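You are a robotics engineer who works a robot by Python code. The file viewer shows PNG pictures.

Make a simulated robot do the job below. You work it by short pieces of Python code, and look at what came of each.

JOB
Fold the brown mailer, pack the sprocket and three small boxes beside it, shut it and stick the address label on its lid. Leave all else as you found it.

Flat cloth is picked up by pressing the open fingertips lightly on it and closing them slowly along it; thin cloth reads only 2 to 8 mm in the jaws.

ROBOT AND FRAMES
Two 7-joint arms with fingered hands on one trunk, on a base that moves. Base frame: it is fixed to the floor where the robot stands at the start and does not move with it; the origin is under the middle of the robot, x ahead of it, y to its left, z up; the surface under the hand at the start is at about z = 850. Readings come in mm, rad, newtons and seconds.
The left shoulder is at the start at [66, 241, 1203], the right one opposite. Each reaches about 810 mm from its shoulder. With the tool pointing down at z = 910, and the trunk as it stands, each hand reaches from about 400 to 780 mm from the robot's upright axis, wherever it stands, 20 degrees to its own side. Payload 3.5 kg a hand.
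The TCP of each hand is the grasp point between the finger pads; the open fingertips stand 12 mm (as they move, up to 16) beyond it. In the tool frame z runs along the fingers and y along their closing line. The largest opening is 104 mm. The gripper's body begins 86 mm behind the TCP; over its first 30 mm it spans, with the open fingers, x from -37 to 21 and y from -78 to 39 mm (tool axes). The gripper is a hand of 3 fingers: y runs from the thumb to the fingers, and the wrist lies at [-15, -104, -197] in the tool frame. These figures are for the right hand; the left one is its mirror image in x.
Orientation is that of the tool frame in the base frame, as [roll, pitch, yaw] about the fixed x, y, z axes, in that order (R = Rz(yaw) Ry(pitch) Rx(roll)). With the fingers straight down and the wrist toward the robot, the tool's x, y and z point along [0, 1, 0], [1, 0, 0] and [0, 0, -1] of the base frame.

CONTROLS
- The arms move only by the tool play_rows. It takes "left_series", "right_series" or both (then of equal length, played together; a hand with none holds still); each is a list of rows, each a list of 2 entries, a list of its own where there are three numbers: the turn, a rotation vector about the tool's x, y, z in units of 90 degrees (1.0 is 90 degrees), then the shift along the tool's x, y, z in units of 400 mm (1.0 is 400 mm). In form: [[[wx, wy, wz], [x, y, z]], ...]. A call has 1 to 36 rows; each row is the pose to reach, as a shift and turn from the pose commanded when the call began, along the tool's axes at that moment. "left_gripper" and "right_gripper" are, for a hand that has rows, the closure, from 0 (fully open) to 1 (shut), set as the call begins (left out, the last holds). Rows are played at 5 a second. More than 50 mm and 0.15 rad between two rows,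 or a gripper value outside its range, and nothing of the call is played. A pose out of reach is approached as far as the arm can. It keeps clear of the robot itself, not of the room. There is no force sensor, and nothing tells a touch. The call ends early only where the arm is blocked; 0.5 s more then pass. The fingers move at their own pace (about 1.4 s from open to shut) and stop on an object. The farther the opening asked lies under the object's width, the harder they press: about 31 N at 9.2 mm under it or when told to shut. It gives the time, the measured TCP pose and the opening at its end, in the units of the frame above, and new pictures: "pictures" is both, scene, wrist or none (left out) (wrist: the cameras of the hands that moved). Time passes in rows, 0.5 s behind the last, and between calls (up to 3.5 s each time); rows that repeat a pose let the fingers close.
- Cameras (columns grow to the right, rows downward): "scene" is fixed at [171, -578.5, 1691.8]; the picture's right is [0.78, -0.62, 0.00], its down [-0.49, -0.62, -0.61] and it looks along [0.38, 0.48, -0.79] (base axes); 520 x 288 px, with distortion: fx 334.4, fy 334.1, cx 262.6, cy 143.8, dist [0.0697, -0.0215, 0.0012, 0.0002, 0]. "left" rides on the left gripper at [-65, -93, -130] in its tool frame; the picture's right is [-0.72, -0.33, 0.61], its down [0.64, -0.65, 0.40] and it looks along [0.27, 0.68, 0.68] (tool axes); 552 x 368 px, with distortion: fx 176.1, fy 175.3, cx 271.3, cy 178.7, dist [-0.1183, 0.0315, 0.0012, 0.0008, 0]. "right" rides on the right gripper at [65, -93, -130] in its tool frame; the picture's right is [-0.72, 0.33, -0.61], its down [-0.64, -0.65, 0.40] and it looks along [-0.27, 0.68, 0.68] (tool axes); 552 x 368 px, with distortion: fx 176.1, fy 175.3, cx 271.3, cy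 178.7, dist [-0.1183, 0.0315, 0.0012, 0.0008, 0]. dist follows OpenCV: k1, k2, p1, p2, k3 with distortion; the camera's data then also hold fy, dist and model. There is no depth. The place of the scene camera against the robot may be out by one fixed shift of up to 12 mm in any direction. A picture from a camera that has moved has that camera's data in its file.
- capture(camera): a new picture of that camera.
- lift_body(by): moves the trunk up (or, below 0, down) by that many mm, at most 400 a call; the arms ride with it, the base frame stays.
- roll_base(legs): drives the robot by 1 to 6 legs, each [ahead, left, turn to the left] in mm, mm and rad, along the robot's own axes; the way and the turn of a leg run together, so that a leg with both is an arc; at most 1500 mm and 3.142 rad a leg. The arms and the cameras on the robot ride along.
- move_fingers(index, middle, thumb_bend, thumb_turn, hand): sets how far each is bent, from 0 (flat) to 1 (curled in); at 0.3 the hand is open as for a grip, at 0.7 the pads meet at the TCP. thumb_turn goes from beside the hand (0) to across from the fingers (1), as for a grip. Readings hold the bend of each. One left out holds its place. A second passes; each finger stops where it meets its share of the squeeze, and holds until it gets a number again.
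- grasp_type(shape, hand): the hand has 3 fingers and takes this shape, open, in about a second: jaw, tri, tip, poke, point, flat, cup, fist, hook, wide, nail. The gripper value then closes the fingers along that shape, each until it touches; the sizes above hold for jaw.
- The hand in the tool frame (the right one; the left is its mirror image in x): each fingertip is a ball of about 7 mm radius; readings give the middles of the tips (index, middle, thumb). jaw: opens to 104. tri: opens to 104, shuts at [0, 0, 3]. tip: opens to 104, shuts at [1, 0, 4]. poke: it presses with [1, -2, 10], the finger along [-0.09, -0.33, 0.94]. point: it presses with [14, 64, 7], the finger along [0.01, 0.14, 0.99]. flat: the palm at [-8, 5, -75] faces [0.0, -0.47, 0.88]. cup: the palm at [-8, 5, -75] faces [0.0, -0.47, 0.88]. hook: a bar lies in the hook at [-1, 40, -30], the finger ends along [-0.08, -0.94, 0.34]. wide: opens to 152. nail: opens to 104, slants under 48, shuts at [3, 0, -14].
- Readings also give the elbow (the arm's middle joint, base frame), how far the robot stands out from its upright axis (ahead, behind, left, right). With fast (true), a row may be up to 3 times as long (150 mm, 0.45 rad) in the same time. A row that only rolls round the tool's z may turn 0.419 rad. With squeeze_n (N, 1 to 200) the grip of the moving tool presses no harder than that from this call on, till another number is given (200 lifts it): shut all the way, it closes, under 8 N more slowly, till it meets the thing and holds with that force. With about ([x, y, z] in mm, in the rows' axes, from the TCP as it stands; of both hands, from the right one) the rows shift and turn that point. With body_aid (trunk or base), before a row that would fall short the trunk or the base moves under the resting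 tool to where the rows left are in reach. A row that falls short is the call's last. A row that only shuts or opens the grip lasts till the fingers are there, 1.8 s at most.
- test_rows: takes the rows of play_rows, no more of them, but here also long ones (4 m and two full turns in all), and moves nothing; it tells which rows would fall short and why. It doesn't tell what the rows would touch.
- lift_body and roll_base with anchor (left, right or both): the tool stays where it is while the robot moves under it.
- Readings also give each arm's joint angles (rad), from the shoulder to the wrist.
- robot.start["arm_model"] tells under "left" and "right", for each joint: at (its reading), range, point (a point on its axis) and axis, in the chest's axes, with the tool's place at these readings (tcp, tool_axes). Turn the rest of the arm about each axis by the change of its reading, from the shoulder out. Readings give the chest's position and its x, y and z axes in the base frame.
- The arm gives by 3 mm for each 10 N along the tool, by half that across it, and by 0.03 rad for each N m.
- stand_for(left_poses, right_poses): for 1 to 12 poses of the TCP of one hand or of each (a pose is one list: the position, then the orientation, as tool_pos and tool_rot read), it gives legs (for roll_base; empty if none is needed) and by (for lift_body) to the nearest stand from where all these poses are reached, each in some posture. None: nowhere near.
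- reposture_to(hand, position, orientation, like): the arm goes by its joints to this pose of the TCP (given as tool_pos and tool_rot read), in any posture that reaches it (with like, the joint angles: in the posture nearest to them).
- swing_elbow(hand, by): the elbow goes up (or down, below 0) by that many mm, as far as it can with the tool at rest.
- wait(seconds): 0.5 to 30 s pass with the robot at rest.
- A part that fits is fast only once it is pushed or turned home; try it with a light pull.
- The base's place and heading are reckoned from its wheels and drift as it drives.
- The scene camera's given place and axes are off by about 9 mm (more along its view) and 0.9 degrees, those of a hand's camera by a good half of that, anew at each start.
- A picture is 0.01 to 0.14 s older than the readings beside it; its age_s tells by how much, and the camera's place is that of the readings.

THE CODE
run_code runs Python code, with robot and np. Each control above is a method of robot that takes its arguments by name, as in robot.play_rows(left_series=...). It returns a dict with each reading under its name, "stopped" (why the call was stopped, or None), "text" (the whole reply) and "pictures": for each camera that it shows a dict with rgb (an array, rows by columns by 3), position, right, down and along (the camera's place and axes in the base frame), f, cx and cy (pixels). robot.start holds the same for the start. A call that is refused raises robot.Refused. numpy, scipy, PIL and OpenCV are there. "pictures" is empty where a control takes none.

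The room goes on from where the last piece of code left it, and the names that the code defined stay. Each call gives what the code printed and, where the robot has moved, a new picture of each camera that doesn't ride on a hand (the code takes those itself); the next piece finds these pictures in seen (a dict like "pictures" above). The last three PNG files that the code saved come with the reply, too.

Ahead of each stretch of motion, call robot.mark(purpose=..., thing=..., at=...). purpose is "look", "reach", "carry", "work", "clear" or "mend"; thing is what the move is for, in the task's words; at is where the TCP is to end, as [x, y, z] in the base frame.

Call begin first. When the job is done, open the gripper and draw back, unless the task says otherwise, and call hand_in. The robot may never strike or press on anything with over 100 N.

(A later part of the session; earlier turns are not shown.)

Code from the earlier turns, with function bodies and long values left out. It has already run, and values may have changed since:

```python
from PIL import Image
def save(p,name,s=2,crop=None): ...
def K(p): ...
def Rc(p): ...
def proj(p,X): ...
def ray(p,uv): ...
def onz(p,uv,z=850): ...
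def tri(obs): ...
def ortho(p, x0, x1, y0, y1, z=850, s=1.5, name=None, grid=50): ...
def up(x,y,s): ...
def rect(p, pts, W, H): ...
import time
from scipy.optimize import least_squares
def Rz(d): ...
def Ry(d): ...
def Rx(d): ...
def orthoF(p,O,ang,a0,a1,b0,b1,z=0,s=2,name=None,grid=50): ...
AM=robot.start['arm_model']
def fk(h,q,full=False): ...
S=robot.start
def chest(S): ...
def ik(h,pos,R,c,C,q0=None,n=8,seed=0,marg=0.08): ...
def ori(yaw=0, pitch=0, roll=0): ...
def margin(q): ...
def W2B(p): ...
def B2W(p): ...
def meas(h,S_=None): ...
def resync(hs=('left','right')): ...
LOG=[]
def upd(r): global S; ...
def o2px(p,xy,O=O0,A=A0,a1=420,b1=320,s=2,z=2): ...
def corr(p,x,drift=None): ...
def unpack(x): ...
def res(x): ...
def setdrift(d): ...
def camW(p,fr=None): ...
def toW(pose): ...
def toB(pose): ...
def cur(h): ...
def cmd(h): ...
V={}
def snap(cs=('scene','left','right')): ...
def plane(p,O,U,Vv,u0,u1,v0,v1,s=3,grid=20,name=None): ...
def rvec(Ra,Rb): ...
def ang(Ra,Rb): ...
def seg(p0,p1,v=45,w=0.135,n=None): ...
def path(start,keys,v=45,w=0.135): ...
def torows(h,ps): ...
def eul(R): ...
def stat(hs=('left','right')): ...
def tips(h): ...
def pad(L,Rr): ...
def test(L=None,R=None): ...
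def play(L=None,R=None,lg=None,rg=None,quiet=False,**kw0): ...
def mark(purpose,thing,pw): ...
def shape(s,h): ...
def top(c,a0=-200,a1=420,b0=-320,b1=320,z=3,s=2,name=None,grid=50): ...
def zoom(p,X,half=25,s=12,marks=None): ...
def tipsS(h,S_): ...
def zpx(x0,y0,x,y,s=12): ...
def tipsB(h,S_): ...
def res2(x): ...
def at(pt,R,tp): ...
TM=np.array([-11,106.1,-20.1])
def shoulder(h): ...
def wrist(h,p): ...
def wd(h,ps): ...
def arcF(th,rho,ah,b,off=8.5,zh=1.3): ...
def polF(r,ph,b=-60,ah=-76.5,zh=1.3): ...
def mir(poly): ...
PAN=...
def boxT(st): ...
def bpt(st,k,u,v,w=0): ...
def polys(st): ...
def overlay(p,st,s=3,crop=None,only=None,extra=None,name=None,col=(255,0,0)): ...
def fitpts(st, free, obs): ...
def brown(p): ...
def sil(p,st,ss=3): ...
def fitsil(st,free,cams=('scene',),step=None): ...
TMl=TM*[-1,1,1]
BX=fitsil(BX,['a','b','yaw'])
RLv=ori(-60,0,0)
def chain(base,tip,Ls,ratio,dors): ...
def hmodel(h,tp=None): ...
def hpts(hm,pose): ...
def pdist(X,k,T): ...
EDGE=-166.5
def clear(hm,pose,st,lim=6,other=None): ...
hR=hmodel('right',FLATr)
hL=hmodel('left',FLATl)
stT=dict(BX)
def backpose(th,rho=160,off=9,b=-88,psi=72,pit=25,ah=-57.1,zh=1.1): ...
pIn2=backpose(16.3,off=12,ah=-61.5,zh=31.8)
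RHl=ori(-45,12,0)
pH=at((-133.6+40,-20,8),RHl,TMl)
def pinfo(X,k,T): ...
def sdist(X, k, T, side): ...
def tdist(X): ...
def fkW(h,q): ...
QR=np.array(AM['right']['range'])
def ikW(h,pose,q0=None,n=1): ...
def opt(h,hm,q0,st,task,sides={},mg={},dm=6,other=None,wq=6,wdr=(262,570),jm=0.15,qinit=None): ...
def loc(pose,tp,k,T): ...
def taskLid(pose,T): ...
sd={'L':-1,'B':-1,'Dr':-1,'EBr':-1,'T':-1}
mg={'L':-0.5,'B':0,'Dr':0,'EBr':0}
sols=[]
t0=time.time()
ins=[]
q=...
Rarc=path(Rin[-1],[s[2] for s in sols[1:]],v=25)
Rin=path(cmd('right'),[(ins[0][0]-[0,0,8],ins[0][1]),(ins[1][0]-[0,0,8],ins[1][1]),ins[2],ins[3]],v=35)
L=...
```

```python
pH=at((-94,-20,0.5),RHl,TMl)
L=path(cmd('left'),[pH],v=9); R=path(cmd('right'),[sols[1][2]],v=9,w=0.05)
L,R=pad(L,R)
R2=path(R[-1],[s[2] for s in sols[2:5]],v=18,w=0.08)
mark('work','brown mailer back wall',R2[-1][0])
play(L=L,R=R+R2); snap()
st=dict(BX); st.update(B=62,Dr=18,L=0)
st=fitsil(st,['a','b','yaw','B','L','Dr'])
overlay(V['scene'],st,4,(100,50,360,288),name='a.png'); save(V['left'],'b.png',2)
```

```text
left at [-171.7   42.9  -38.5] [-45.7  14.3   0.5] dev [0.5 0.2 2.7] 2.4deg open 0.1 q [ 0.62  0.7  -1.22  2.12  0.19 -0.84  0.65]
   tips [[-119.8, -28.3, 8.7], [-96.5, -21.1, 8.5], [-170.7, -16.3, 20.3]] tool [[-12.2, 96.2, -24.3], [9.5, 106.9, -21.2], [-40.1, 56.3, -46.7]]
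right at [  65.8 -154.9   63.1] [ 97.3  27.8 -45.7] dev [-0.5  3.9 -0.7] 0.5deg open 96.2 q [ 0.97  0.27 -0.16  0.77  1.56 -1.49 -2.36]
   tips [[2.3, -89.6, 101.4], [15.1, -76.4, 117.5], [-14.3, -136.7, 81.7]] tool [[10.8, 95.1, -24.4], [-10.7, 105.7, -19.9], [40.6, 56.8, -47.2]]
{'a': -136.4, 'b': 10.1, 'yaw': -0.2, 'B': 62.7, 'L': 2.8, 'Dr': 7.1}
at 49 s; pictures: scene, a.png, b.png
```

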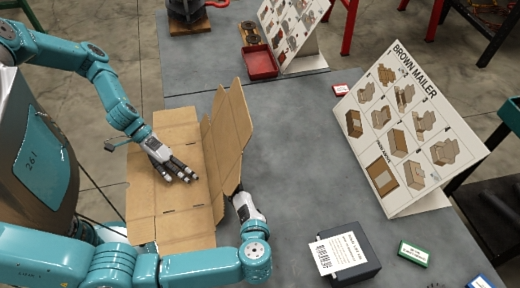

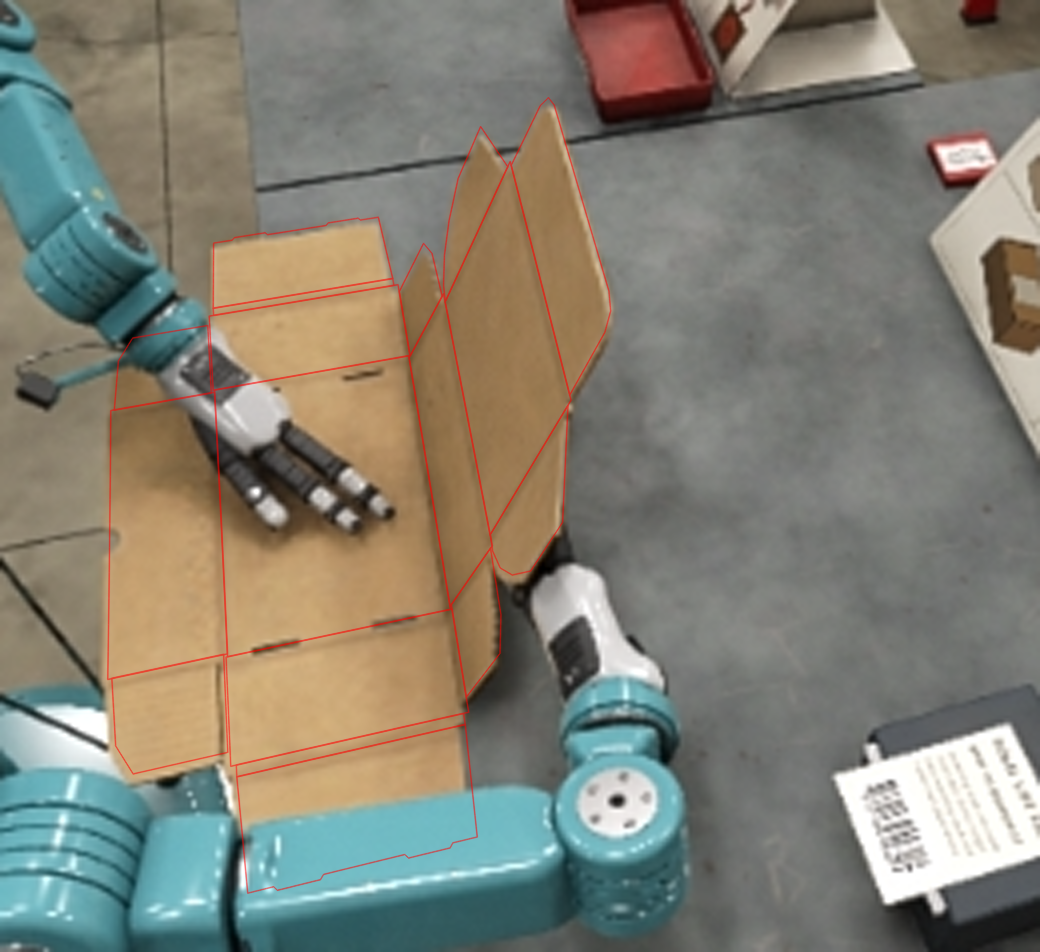

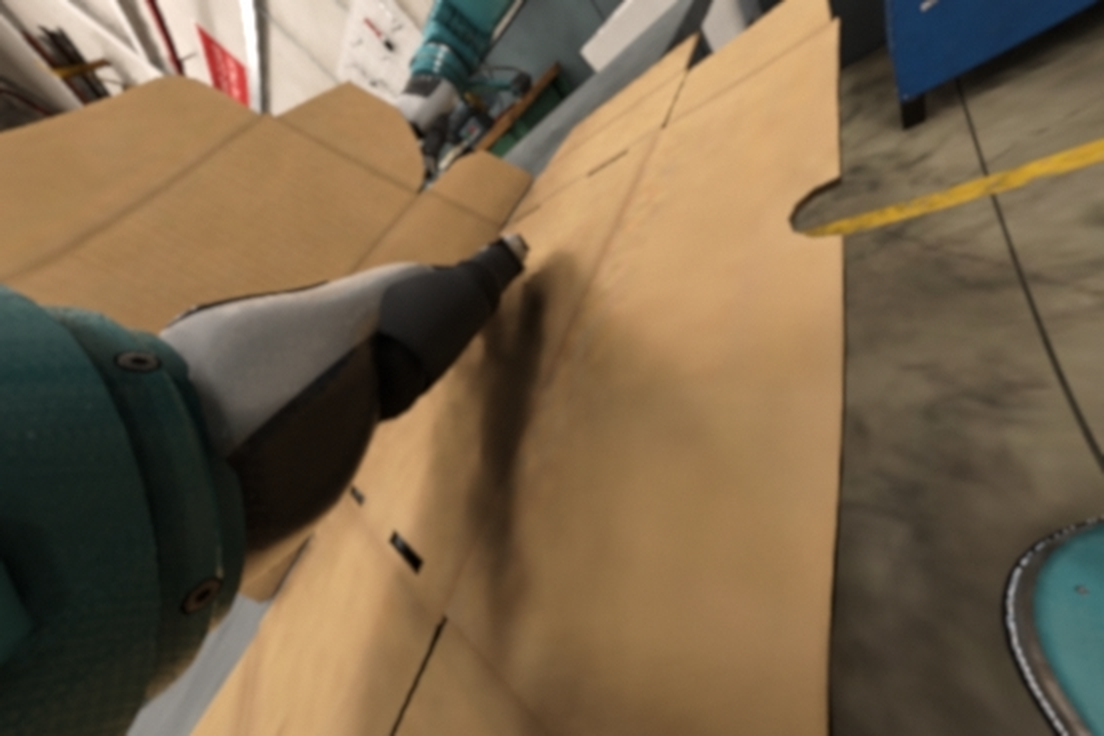

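```python
R=path(cmd('right'),[s[2] for s in sols[5:9]],v=18,w=0.1)
mark('work','brown mailer back wall',R[-1][0])
play(R=R); snap()
st.update(B=110); st=fitsil(st,['a','b','yaw','B','L','Dr'],cams=('scene','left'))
a=overlay(V['scene'],st,3,(100,30,360,288))
R=path(cmd('right'),[s[2] for s in sols[7:4:-1]],v=25,w=0.13)
play(R=R); snap()
st.update(B=85); st=fitsil(st,['a','b','yaw','B','L','Dr'],cams=('scene','left'))
b=overlay(V['scene'],st,3,(100,30,360,288)); Image.fromarray(np.hstack([a,b])).save('a.png'); overlay(V['left'],st,2,name='b.png');
```

```text
right at [   1.6 -113.7  115.6] [151.1  -0.7 -59. ] dev [-0.8  4.   0.2] 0.1deg open 0.0 q [ 0.99  0.28 -0.26  1.02  1.58 -1.81 -2.62]
   tips [[-94.7, -89.5, 117.0], [-96.2, -71.7, 134.3], [-78.0, -139.2, 104.7]] tool [[11.8, 95.7, -23.6], [-10.7, 105.7, -19.9], [40.6, 56.8, -47.2]]
{'a': -174.7, 'b': 76.6, 'yaw': -29.7, 'B': 39.7, 'L': 38.0, 'Dr': 60.1}
right at [  53.  -144.8   82.6] [105.9  25.4 -50.7] dev [-1.3  3.6 -0.4] 0.3deg open 96.1 q [ 0.98  0.27 -0.16  0.82  1.57 -1.58 -2.42]
   tips [[-22.8, -86.3, 113.1], [-11.4, -72.7, 131.0], [-30.1, -136.1, 93.6]] tool [[12.5, 96.7, -24.2], [-10.7, 105.7, -19.9], [40.6, 56.8, -47.2]]
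{'a': -175.4, 'b': 76.5, 'yaw': -29.6, 'B': 26.8, 'L': 53.7, 'Dr': 79.2}
at 54 s; pictures: scene, a.png, b.png
```

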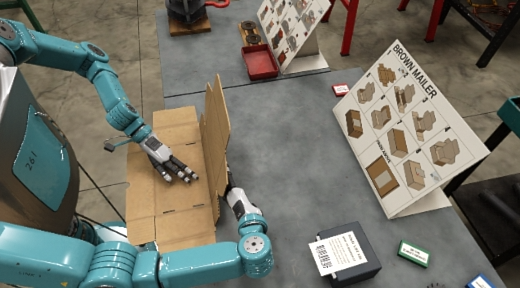

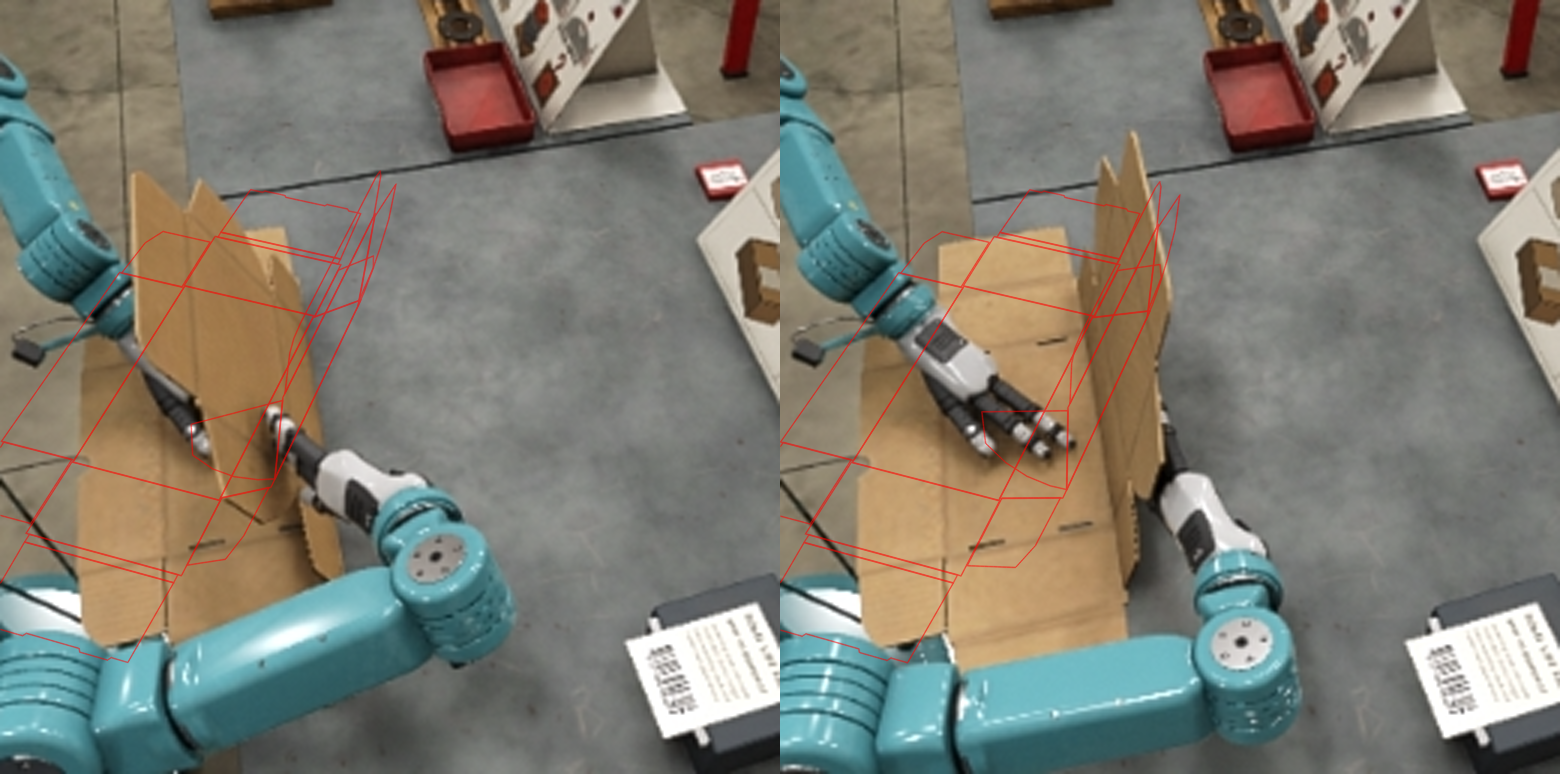

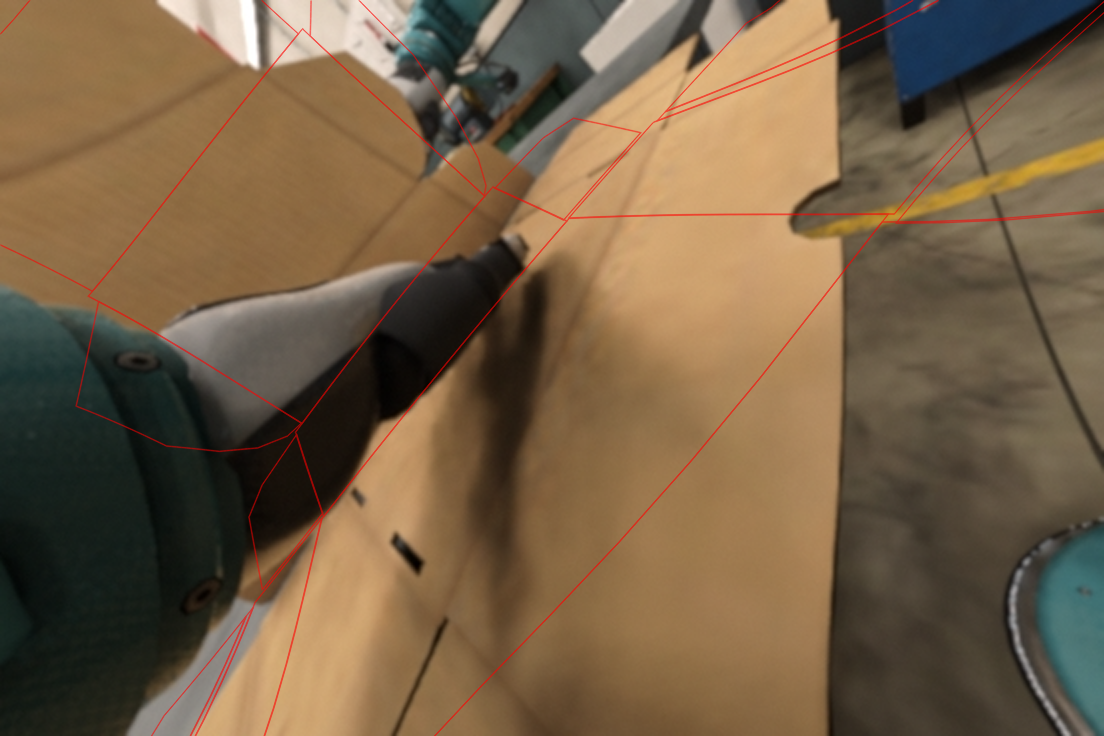

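```python
st=dict(BX); st.update(a=-136.4,b=10.1,yaw=-0.2,B=76,L=0,Dr=5)
st=fitsil(st,['a','b','yaw']); st=fitsil(st,['B','L'])
a=overlay(V['scene'],st,4,(110,50,290,270))
Vk=dict(V); V.update(LOG[-2][3]); s2=dict(st); s2.update(B=108,L=5); s2=fitsil(s2,['B','L']); b=overlay(V['scene'],s2,4,(110,50,290,270)); V.update(Vk)
Image.fromarray(np.hstack([b,a])).save('a.png'); overlay(V['left'],st,2,name='b.png'); overlay(V['right'],st,2,name='c.png')
print(clear(hmodel('right'),cur('right'),st,lim=12))
```

```text
{'a': -135.0, 'b': 7.0, 'yaw': 0.1}
{'B': 74.4, 'L': 1.7}
{'B': 107.6, 'L': 6.7}
{'idx-L': -2, 'idxTip-L': -3, 'mid-L': 4, 'midTip-L': 4, 'idx-Dr': -1, 'idxTip-Dr': 6, 'mid-Dr': 7, 'thb-Dr': -1, 'thbTip-Dr': -3, 'palm-Dr': 8}
at 54 s; pictures: a.png, b.png, c.png
```

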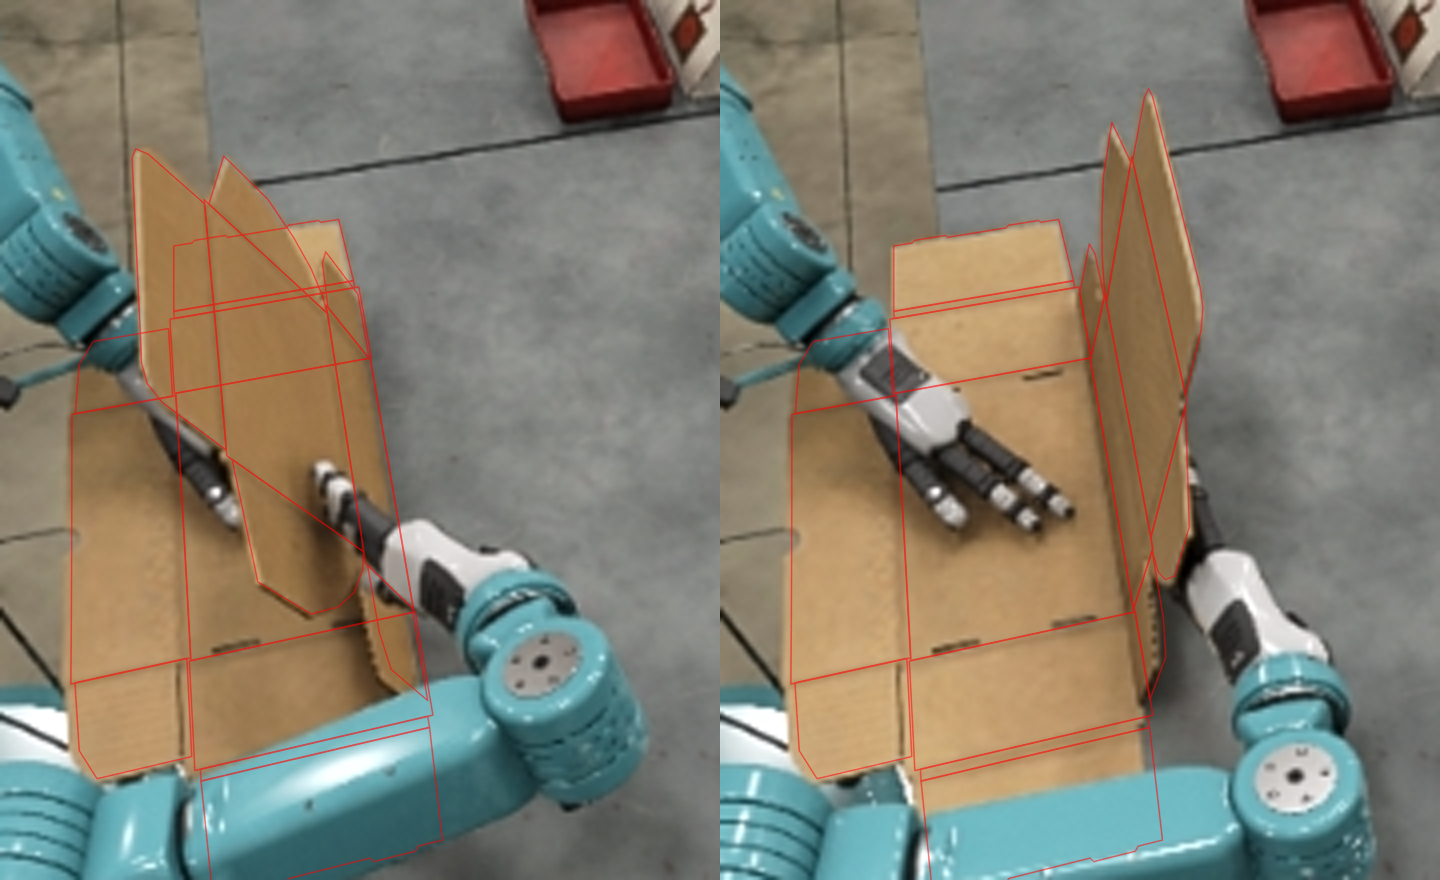

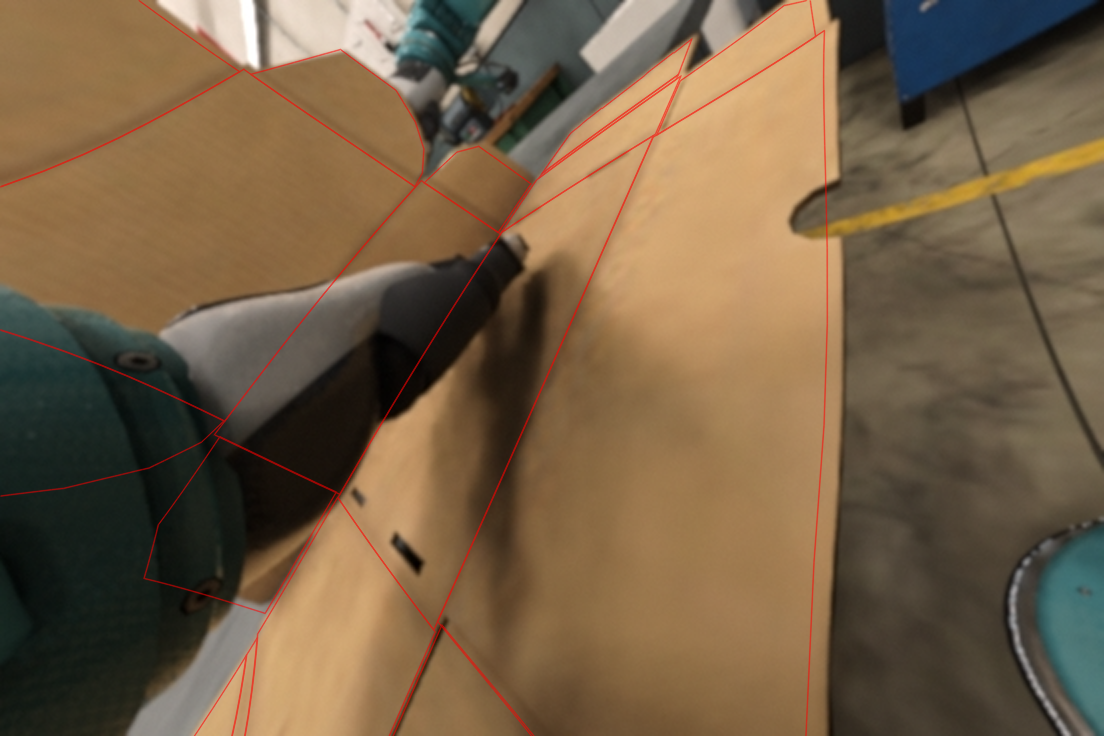

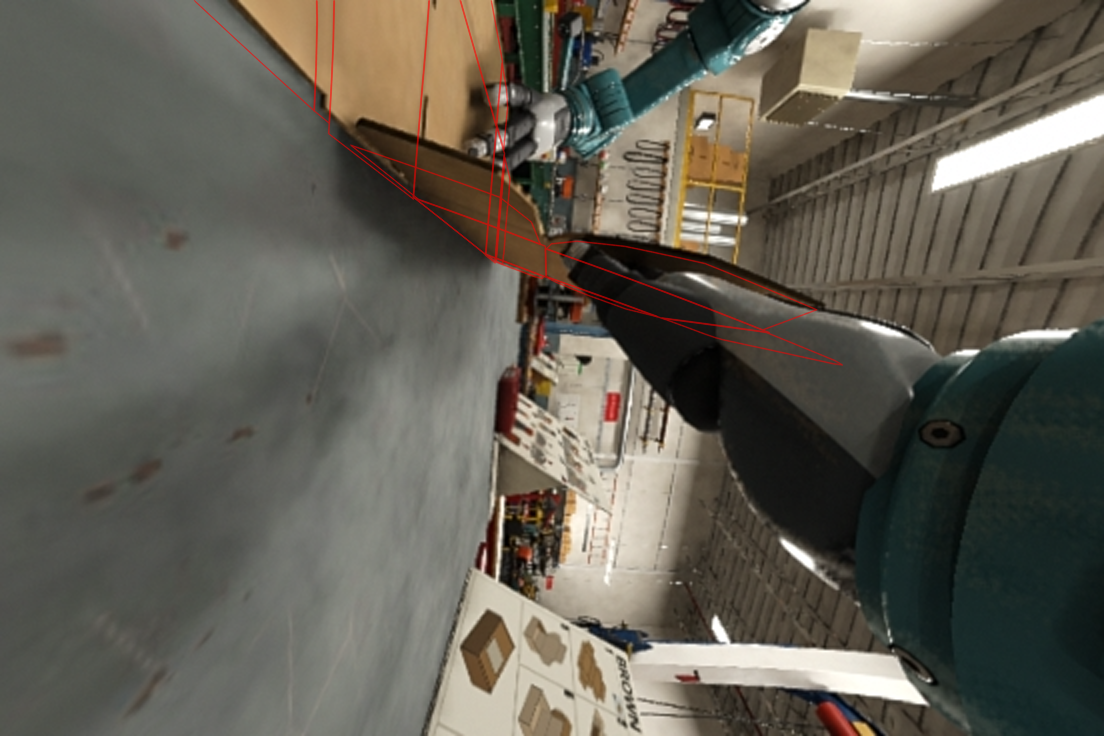

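```python
R=path(cmd('right'),[sols[4][2],sols[3][2]],v=18,w=0.1)
mark('work','brown mailer back wall',R[-1][0])
play(R=R); snap()
st.update(B=62); st=fitsil(st,['B','L'])
overlay(V['scene'],st,4,(110,50,290,270),name='a.png'); overlay(V['right'],st,2,name='c.png')
print(clear(hmodel('right'),cur('right'),st,lim=25))
```

```text
right at [  68.7 -165.8   35. ] [ 87.9  30.8 -36.5] dev [-1.2  3.7 -2.2] 0.4deg open 96.1 q [ 0.96  0.26 -0.12  0.7   1.53 -1.43 -2.24]
   tips [[19.4, -93.3, 84.1], [37.9, -84.1, 98.6], [-4.4, -138.6, 66.8]] tool [[12.5, 96.7, -24.2], [-10.7, 105.7, -19.9], [40.6, 56.8, -47.2]]
{'B': 62.0, 'L': 2.1}
{'idx-L': 22, 'idxTip-L': 23, 'thb-EBr': 12, 'thbTip-EBr': 11, 'idx-Dr': 22, 'idxTip-Dr': 23, 'thb-Dr': 15, 'thbTip-Dr': 14, 'palm-Dr': 22}
at 55 s; pictures: scene, a.png, c.png
```

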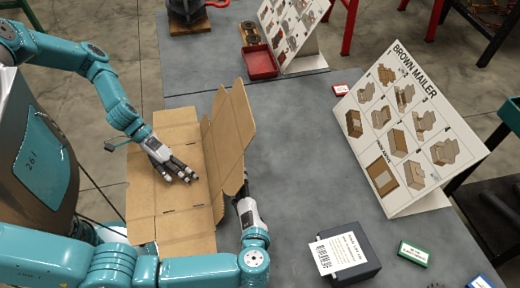

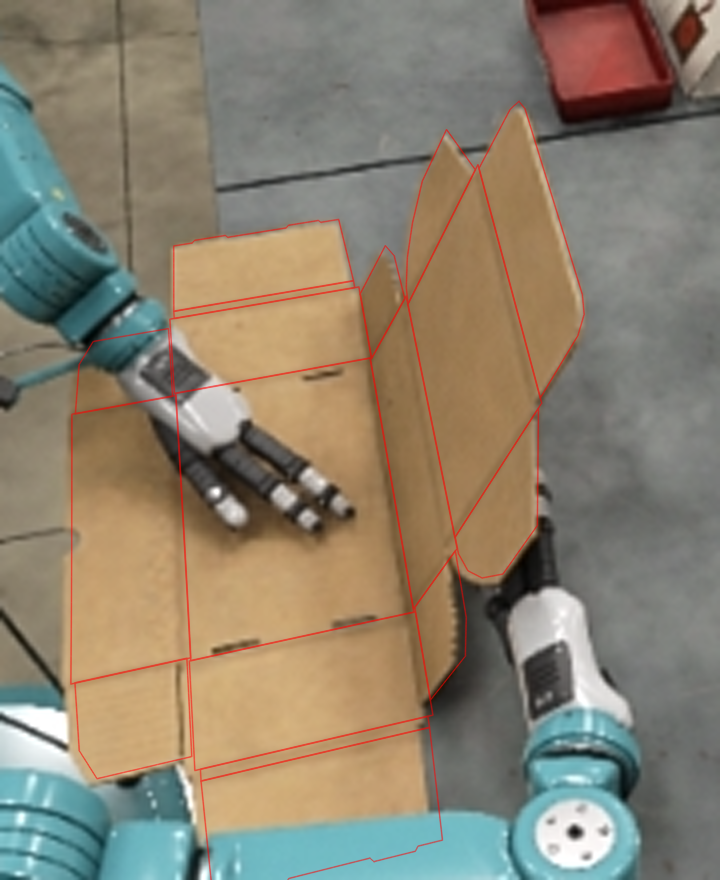

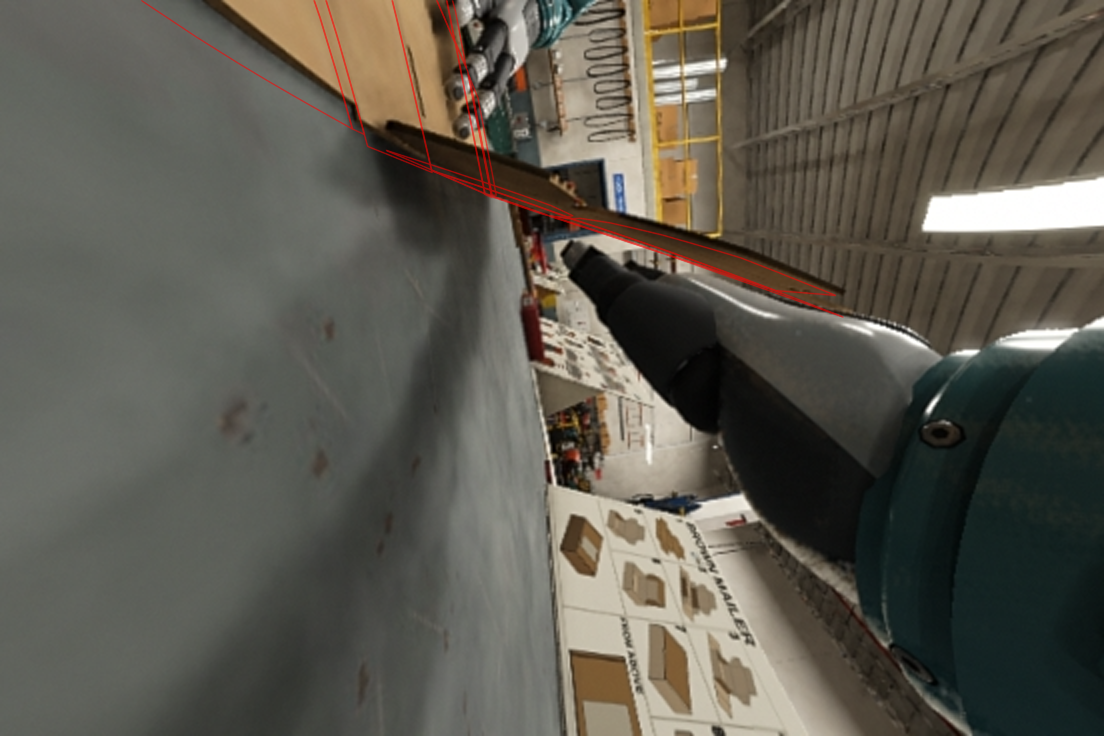

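```python
BX=dict(st); BX.update(a=-136,b=7,yaw=0,B=62,L=2,Dr=4,EBr=10)
hR=hmodel('right',[[12,96,-24],[-11,106,-20],[40.5,56.5,-47]])
pHc=cur('left'); hLc=hmodel('left')
q=np.array(S['right_joint angles']); sol2=[]
for th,u0 in [(66,200),(78,185),(90,165),(100,148),(110,141),(120,141),(130,141),(138,141)]:
    s=dict(BX); s['B']=th; s['L']=0
    def tk(pose,T):
        u,v,w=loc(pose,TM,'B',T); return [2*(w+8.5),max(0,-85-v),0.3*max(0,v+60),0.6*(u-u0)]
    q,p,c=opt('right',hR,q,s,tk,sd,{'L':0,'B':-0.5,'Dr':3,'EBr':3},other=(hLc,pHc),wdr=(262,572),jm=0.2); sol2.append((th,q,p))
    print(th,round(c,1),np.round(q,2),eul(p[1]),np.round(loc(p,TM,'B',boxT(s))),wd('right',[p]),clear(hR,p,s,lim=2))
    s['L']=5; print('     left',{k:v for k,v in clear(hLc,pHc,s,lim=5).items() if 'base' not in k and 'table' not in k})
R=path(cmd('right'),[s[2] for s in sol2],v=18,w=0.1); test(R=R)
```

```text
66 2.3 [ 1.01  0.24 -0.16  0.72  1.54 -1.53 -2.59] [110.3  20.4 -55.9] [200. -71.  -9.] [563] {'idx-L': 1, 'idxTip-L': 1, 'mid-L': 1, 'midTip-L': 1}
     left {}
78 0.7 [ 1.    0.22 -0.2   0.77  1.53 -1.59 -2.67] [125.1  11.8 -59.7] [185. -60.  -9.] [559] {'idx-L': 1, 'idxTip-L': 0, 'mid-L': 1, 'midTip-L': 1}
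     left {}
90 0.7 [ 1.    0.23 -0.25  0.82  1.5  -1.64 -2.75] [142.5  -0.7 -60.5] [165. -60.  -9.] [555] {'idx-B': 1, 'idxTip-B': -1, 'midTip-L': 1}
     left {}
100 0.6 [ 1.01  0.23 -0.31  0.86  1.46 -1.66 -2.8 ] [157.8 -12.7 -58.1] [148. -60.  -9.] [551] {'idx-B': 1, 'idxTip-B': -1, 'midTip-B': 1}
     left {}
110 0.6 [ 1.02  0.23 -0.37  0.92  1.41 -1.69 -2.8 ] [168.3 -20.  -53.4] [141. -60.  -9.] [545] {'idx-B': 2, 'idxTip-B': -1, 'midTip-B': 1}
     left {}
120 0.5 [ 1.04  0.22 -0.43  0.96  1.38 -1.72 -2.8 ] [175.6 -23.7 -49.5] [141. -60.  -9.] [541] {'idxTip-B': -1, 'midTip-B': 1}
     left {}
130 0.5 [ 1.06  0.21 -0.48  1.    1.34 -1.75 -2.8 ] [-178.9  -25.9  -45.6] [141. -60.  -9.] [537] {'idxTip-B': -1, 'midTip-B': 1}
     left {}
138 0.4 [ 1.06  0.2  -0.52  1.02  1.32 -1.77 -2.8 ] [-175.2  -27.   -42.3] [141. -61.  -9.] [533] {'idxTip-B': -1, 'midTip-B': 0}
     left {'link-L': 3, 'link-Dl': -3, 'wrist-Dl': -3}
18 rows: every row is in reach
right fingertips at the last pose, as now bent (base frame): [[332.0, -95.0, 891.0], [333.0, -71.0, 900.0], [340.0, -146.0, 900.0]]
at 55 s; pictures: scene
```

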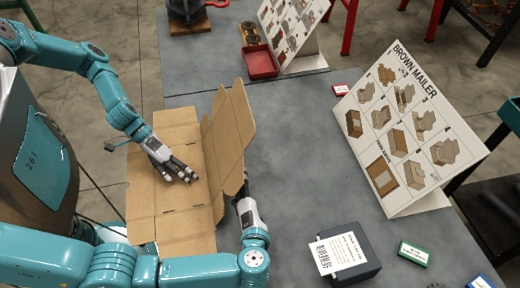

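```python
R=path(cmd('right'),[s[2] for s in sol2[:7]],v=18,w=0.1)
mark('work','brown mailer back wall',R[-1][0])
play(R=R); snap()
s2=dict(BX); s2.update(B=128,L=3); s2=fitsil(s2,['B','L']); a=overlay(V['scene'],s2,4,(90,50,290,270))
R=path(cmd('right'),[s[2] for s in sol2[5::-1]],v=30,w=0.13)
mark('clear','brown mailer back wall',R[-1][0])
play(R=R); snap()
st=dict(BX); st.update(B=82); st=fitsil(st,['a','b','yaw']); st=fitsil(st,['B','L'])
b=overlay(V['scene'],st,4,(90,50,290,270)); Image.fromarray(np.hstack([a,b])).save('a.png'); overlay(V['left'],st,2,name='b.png');overlay(V['right'],st,2,name='c.png');
```

```text
right at [ 12.3 -75.7  67.5] [-179.   -25.9  -45.5] dev [ 2.   3.1 -0.4] 0.1deg open 0.0 q [ 1.07  0.22 -0.53  0.98  1.39 -1.72 -2.8 ]
   tips [[-85.3, -71.7, 44.3], [-95.1, -51.4, 56.7], [-58.6, -118.1, 50.9]] tool [[12.5, 96.7, -24.2], [-10.7, 107.7, -23.0], [40.6, 56.8, -47.2]]
{'B': 125.6, 'L': 8.3}
right at [  67.4 -134.4   70. ] [110.3  20.6 -55.7] dev [-0.8  2.7 -0.1] 0.3deg open 0.0 q [ 1.01  0.25 -0.22  0.72  1.59 -1.51 -2.59]
   tips [[-12.7, -75.6, 94.7], [-1.6, -61.8, 111.1], [-16.5, -126.4, 72.6]] tool [[10.4, 98.4, -26.2], [-11.7, 105.8, -19.9], [40.6, 56.8, -47.2]]
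{'a': -135.9, 'b': 12.0, 'yaw': 0.3}
{'B': 80.5, 'L': 4.2}
at 62 s; pictures: scene, a.png, b.png, c.png
```

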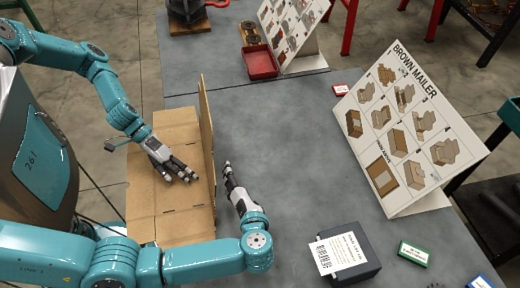

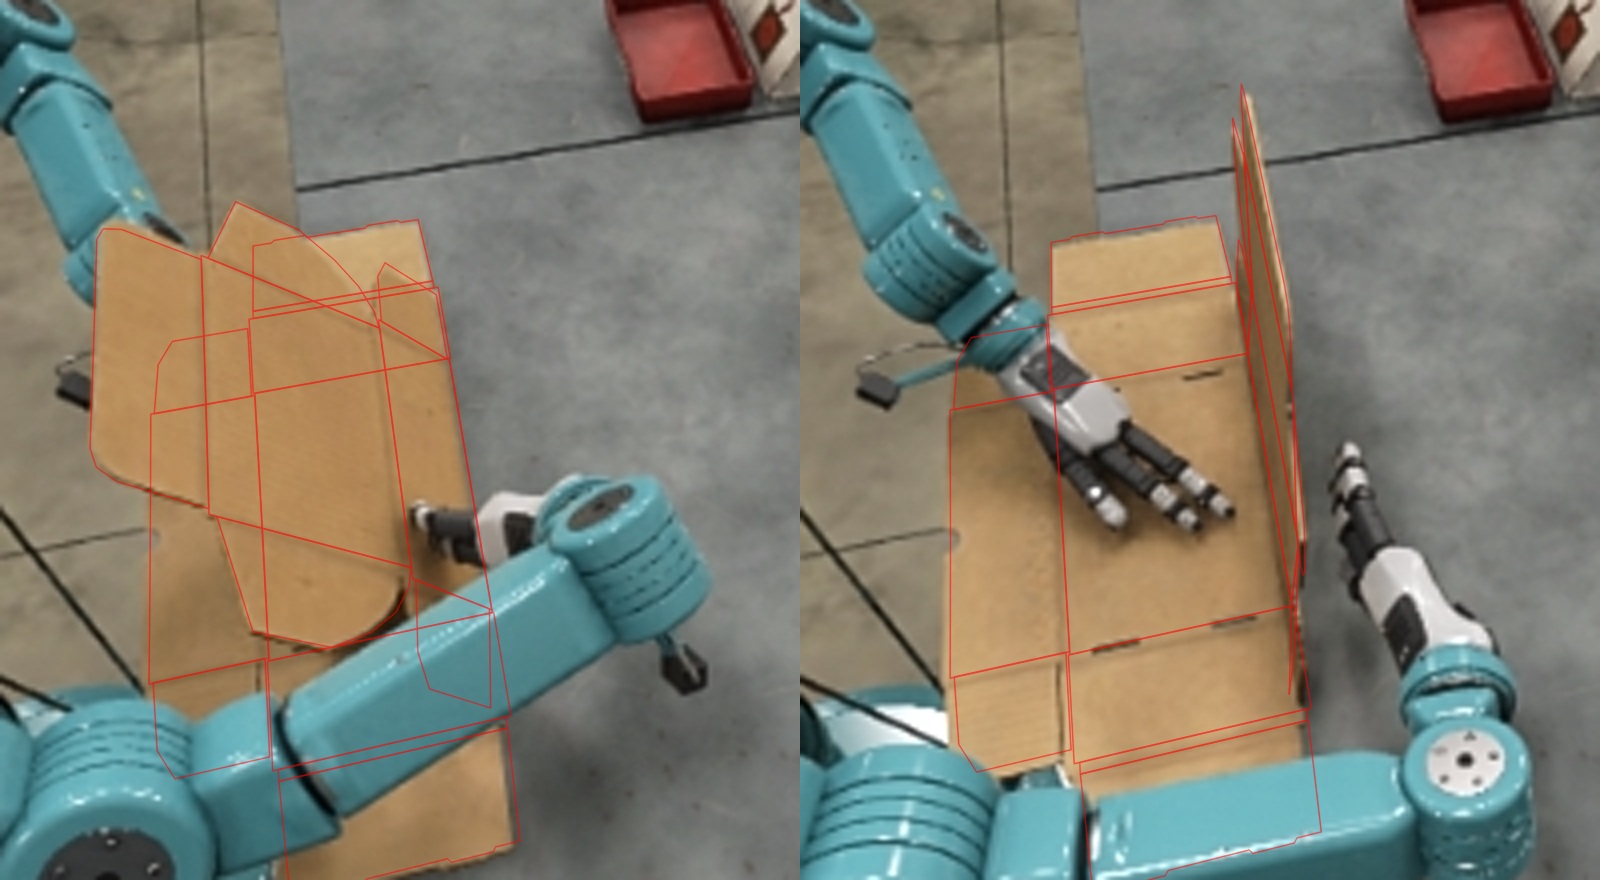

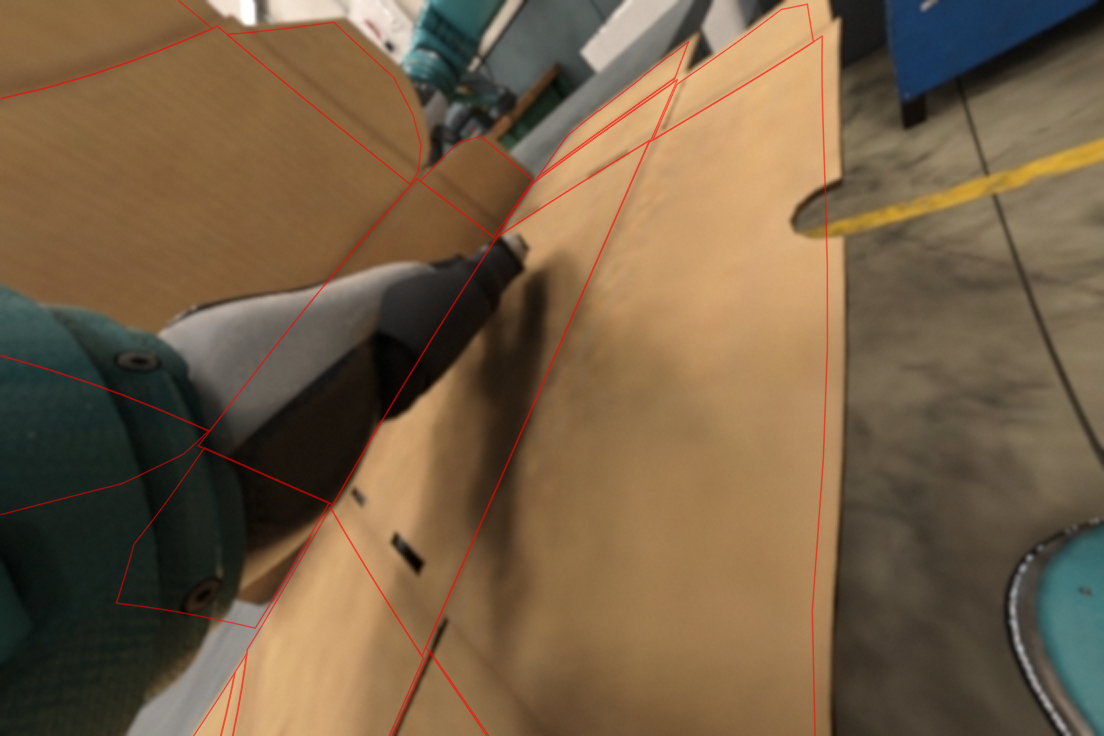

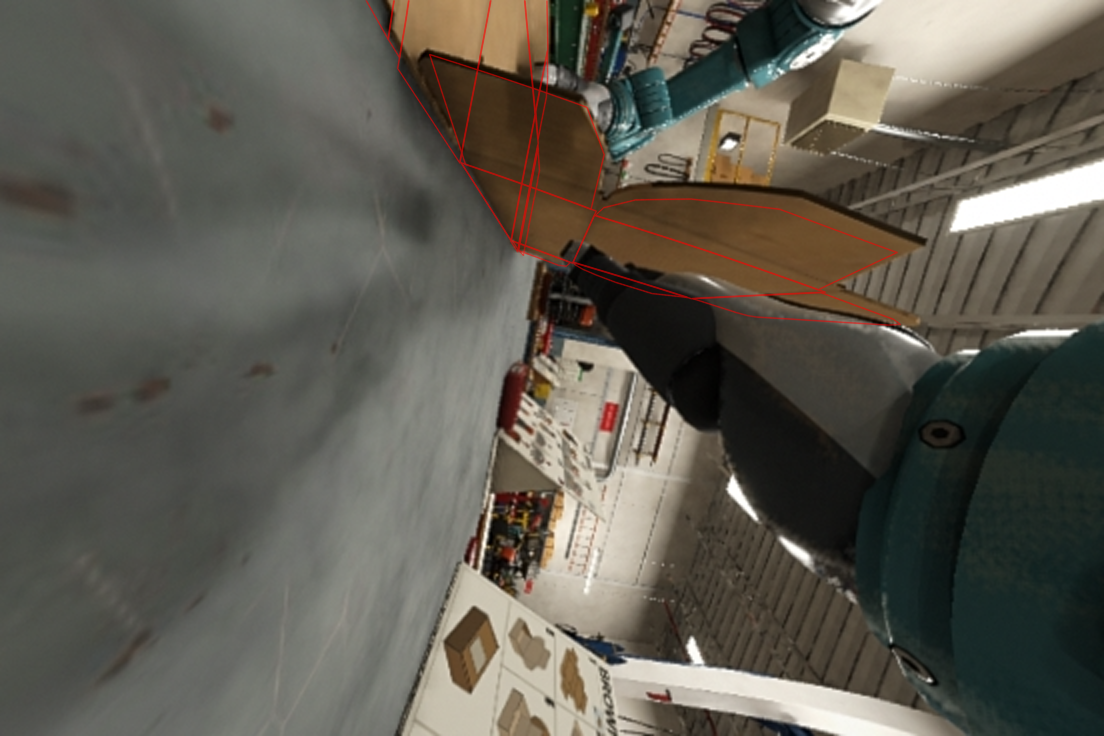

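```python
SL=[[(a0,b0-2.2),(a0,b0+2.2),(a0+31,b0+2.2),(a0+31,b0-2.2)] for a0 in (-56,25) for b0 in (-111.7,111.7)]
_ov=overlay
def overlay(p,st,s=3,crop=None,only=None,extra=None,name=None,col=(255,0,0)):
    ex=[] if st is None else [bpt(st,'base',a,b,1.1) for sl in SL for a,b in [((sl[0][0]),(sl[0][1]+2.2)),((sl[2][0]),(sl[2][1]-2.2))]]
    if extra is not None: ex+=list(np.atleast_2d(extra))
    return _ov(p,st,s,crop,only,np.array(ex) if ex else None,name,col)
a=top('scene',-300,-30,-300,300,z=2.2,s=2.5); b=top('left',-300,-30,-300,300,z=2.2,s=2.5)
Image.fromarray(np.vstack([a,b])).save('a.png')
```

```text
at 62 s; pictures: a.png
```

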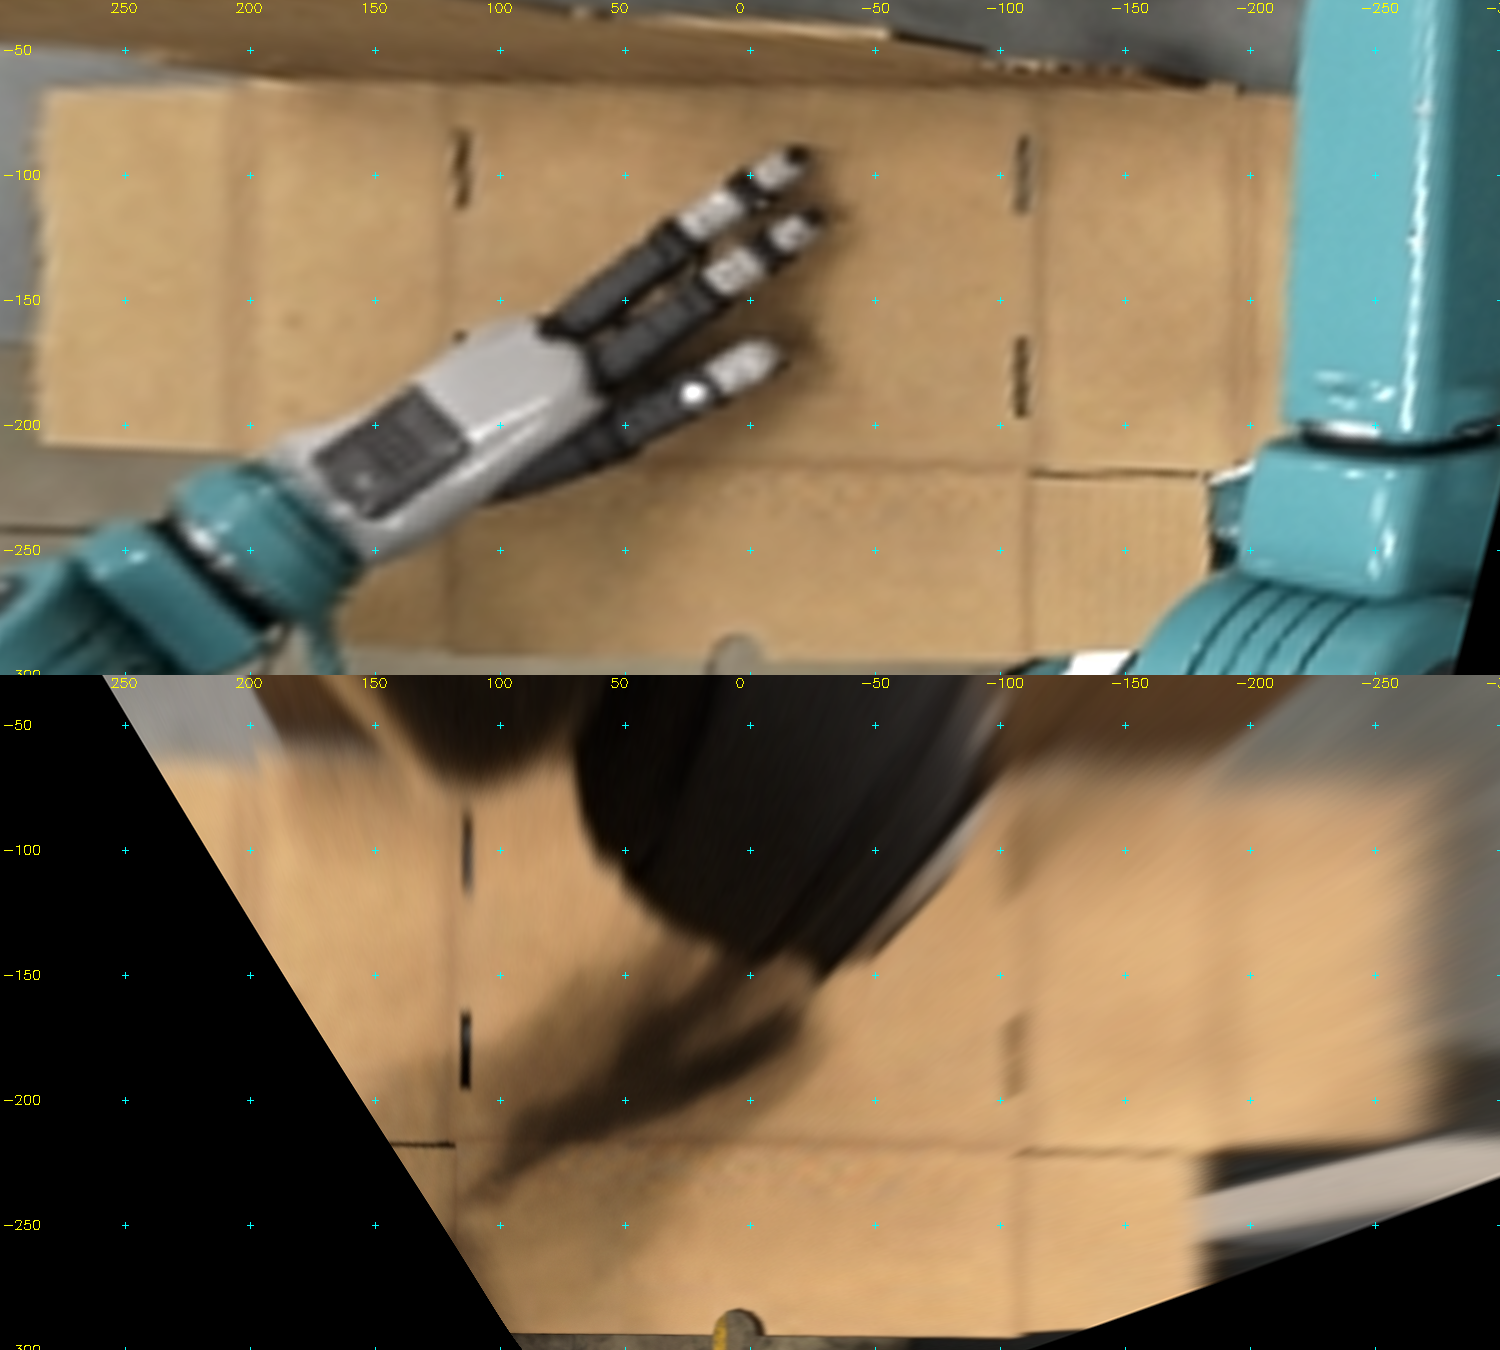

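```python
BX.update(a=-139.3,b=3.5,yaw=-0.4,B=80,L=3,EBr=3,Dr=4); BX=fitsil(BX,['B','L'])
pHc=cur('left'); hLc=hmodel('left')
TI=np.array([12,96,-24.])
def tkEar(k,u0,v0,tp,off=8.2):
    def tk(pose,T):
        u,v,w=loc(pose,tp,k,T); return [2*(w+off),0.4*(u-u0),0.6*(v-v0)]
    return tk
q=np.array(S['right_joint angles']); sol3=[]
for e,off in [(3,22),(15,8.2),(35,8.2),(55,8.2),(75,8.2),(95,8.2),(115,8.2),(134,8.2)]:
    s=dict(BX); s['EBr']=e
    def tk(pose,T):
        u,v,w=loc(pose,TM,'EBr',T); return [2*(w+off),0.25*(u-118),0.6*(v+168)]
    q,p,c=opt('right',hR,q,s,tk,{'EBr':-1},{'EBr':-0.3,'Dr':10,'table':10},other=(hLc,pHc),wdr=(262,572),jm=0.2); sol3.append((e,q,p))
    print(e,round(c,1),np.round(q,2),eul(p[1]),np.round(loc(p,TM,'EBr',boxT(s))),np.round(p[0]+p[1]@TM),wd('right',[p]),clear(hR,p,s,lim=5))
```

```text
{'B': 79.7, 'L': 4.2}
3 1.4 [ 0.96  0.43 -0.27  0.7   1.52 -1.61 -2.59] [118.4   8.2 -43.7] [ 118. -168.  -22.] [ -38. -166.   39.] [564] {}
15 0.6 [ 0.96  0.44 -0.29  0.74  1.53 -1.68 -2.63] [126.3   6.5 -44.4] [ 118. -168.   -8.] [ -62. -165.   43.] [561] {'idx-EBr': 2, 'idxTip-EBr': 0, 'mid-EBr': 2, 'midTip-EBr': 0}
35 0.3 [ 0.95  0.43 -0.3   0.75  1.55 -1.73 -2.63] [127.7   9.3 -44. ] [ 118. -168.   -8.] [ -80. -160.   46.] [560] {'mid-EBr': 3, 'midTip-EBr': 0}
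55 0.3 [ 0.94  0.41 -0.31  0.76  1.56 -1.77 -2.63] [129.  12. -44.] [ 118. -168.   -8.] [ -94. -149.   49.] [560] {'mid-EBr': 4, 'midTip-EBr': 0}
75 0.2 [ 0.93  0.38 -0.32  0.77  1.57 -1.79 -2.63] [130.   14.3 -44.5] [ 118. -168.   -8.] [-104. -134.   51.] [559] {'mid-EBr': 4, 'midTip-EBr': 0}
95 0.2 [ 0.92  0.35 -0.32  0.77  1.58 -1.79 -2.63] [130.4  15.8 -45.2] [ 118. -168.   -8.] [-108. -116.   51.] [559] {'mid-EBr': 3, 'midTip-EBr': 0}
115 0.2 [ 0.92  0.32 -0.33  0.77  1.58 -1.76 -2.63] [130.2  16.5 -46.1] [ 118. -168.   -8.] [-106.  -97.   51.] [559] {'mid-EBr': 2, 'midTip-EBr': 0}
134 0.3 [ 0.93  0.29 -0.33  0.77  1.57 -1.72 -2.63] [129.4  16.2 -46.9] [ 118. -168.   -8.] [-99. -82.  50.] [559] {'mid-EBr': 1, 'midTip-EBr': 0}
at 62 s; pictures: none, as the robot has not moved
```

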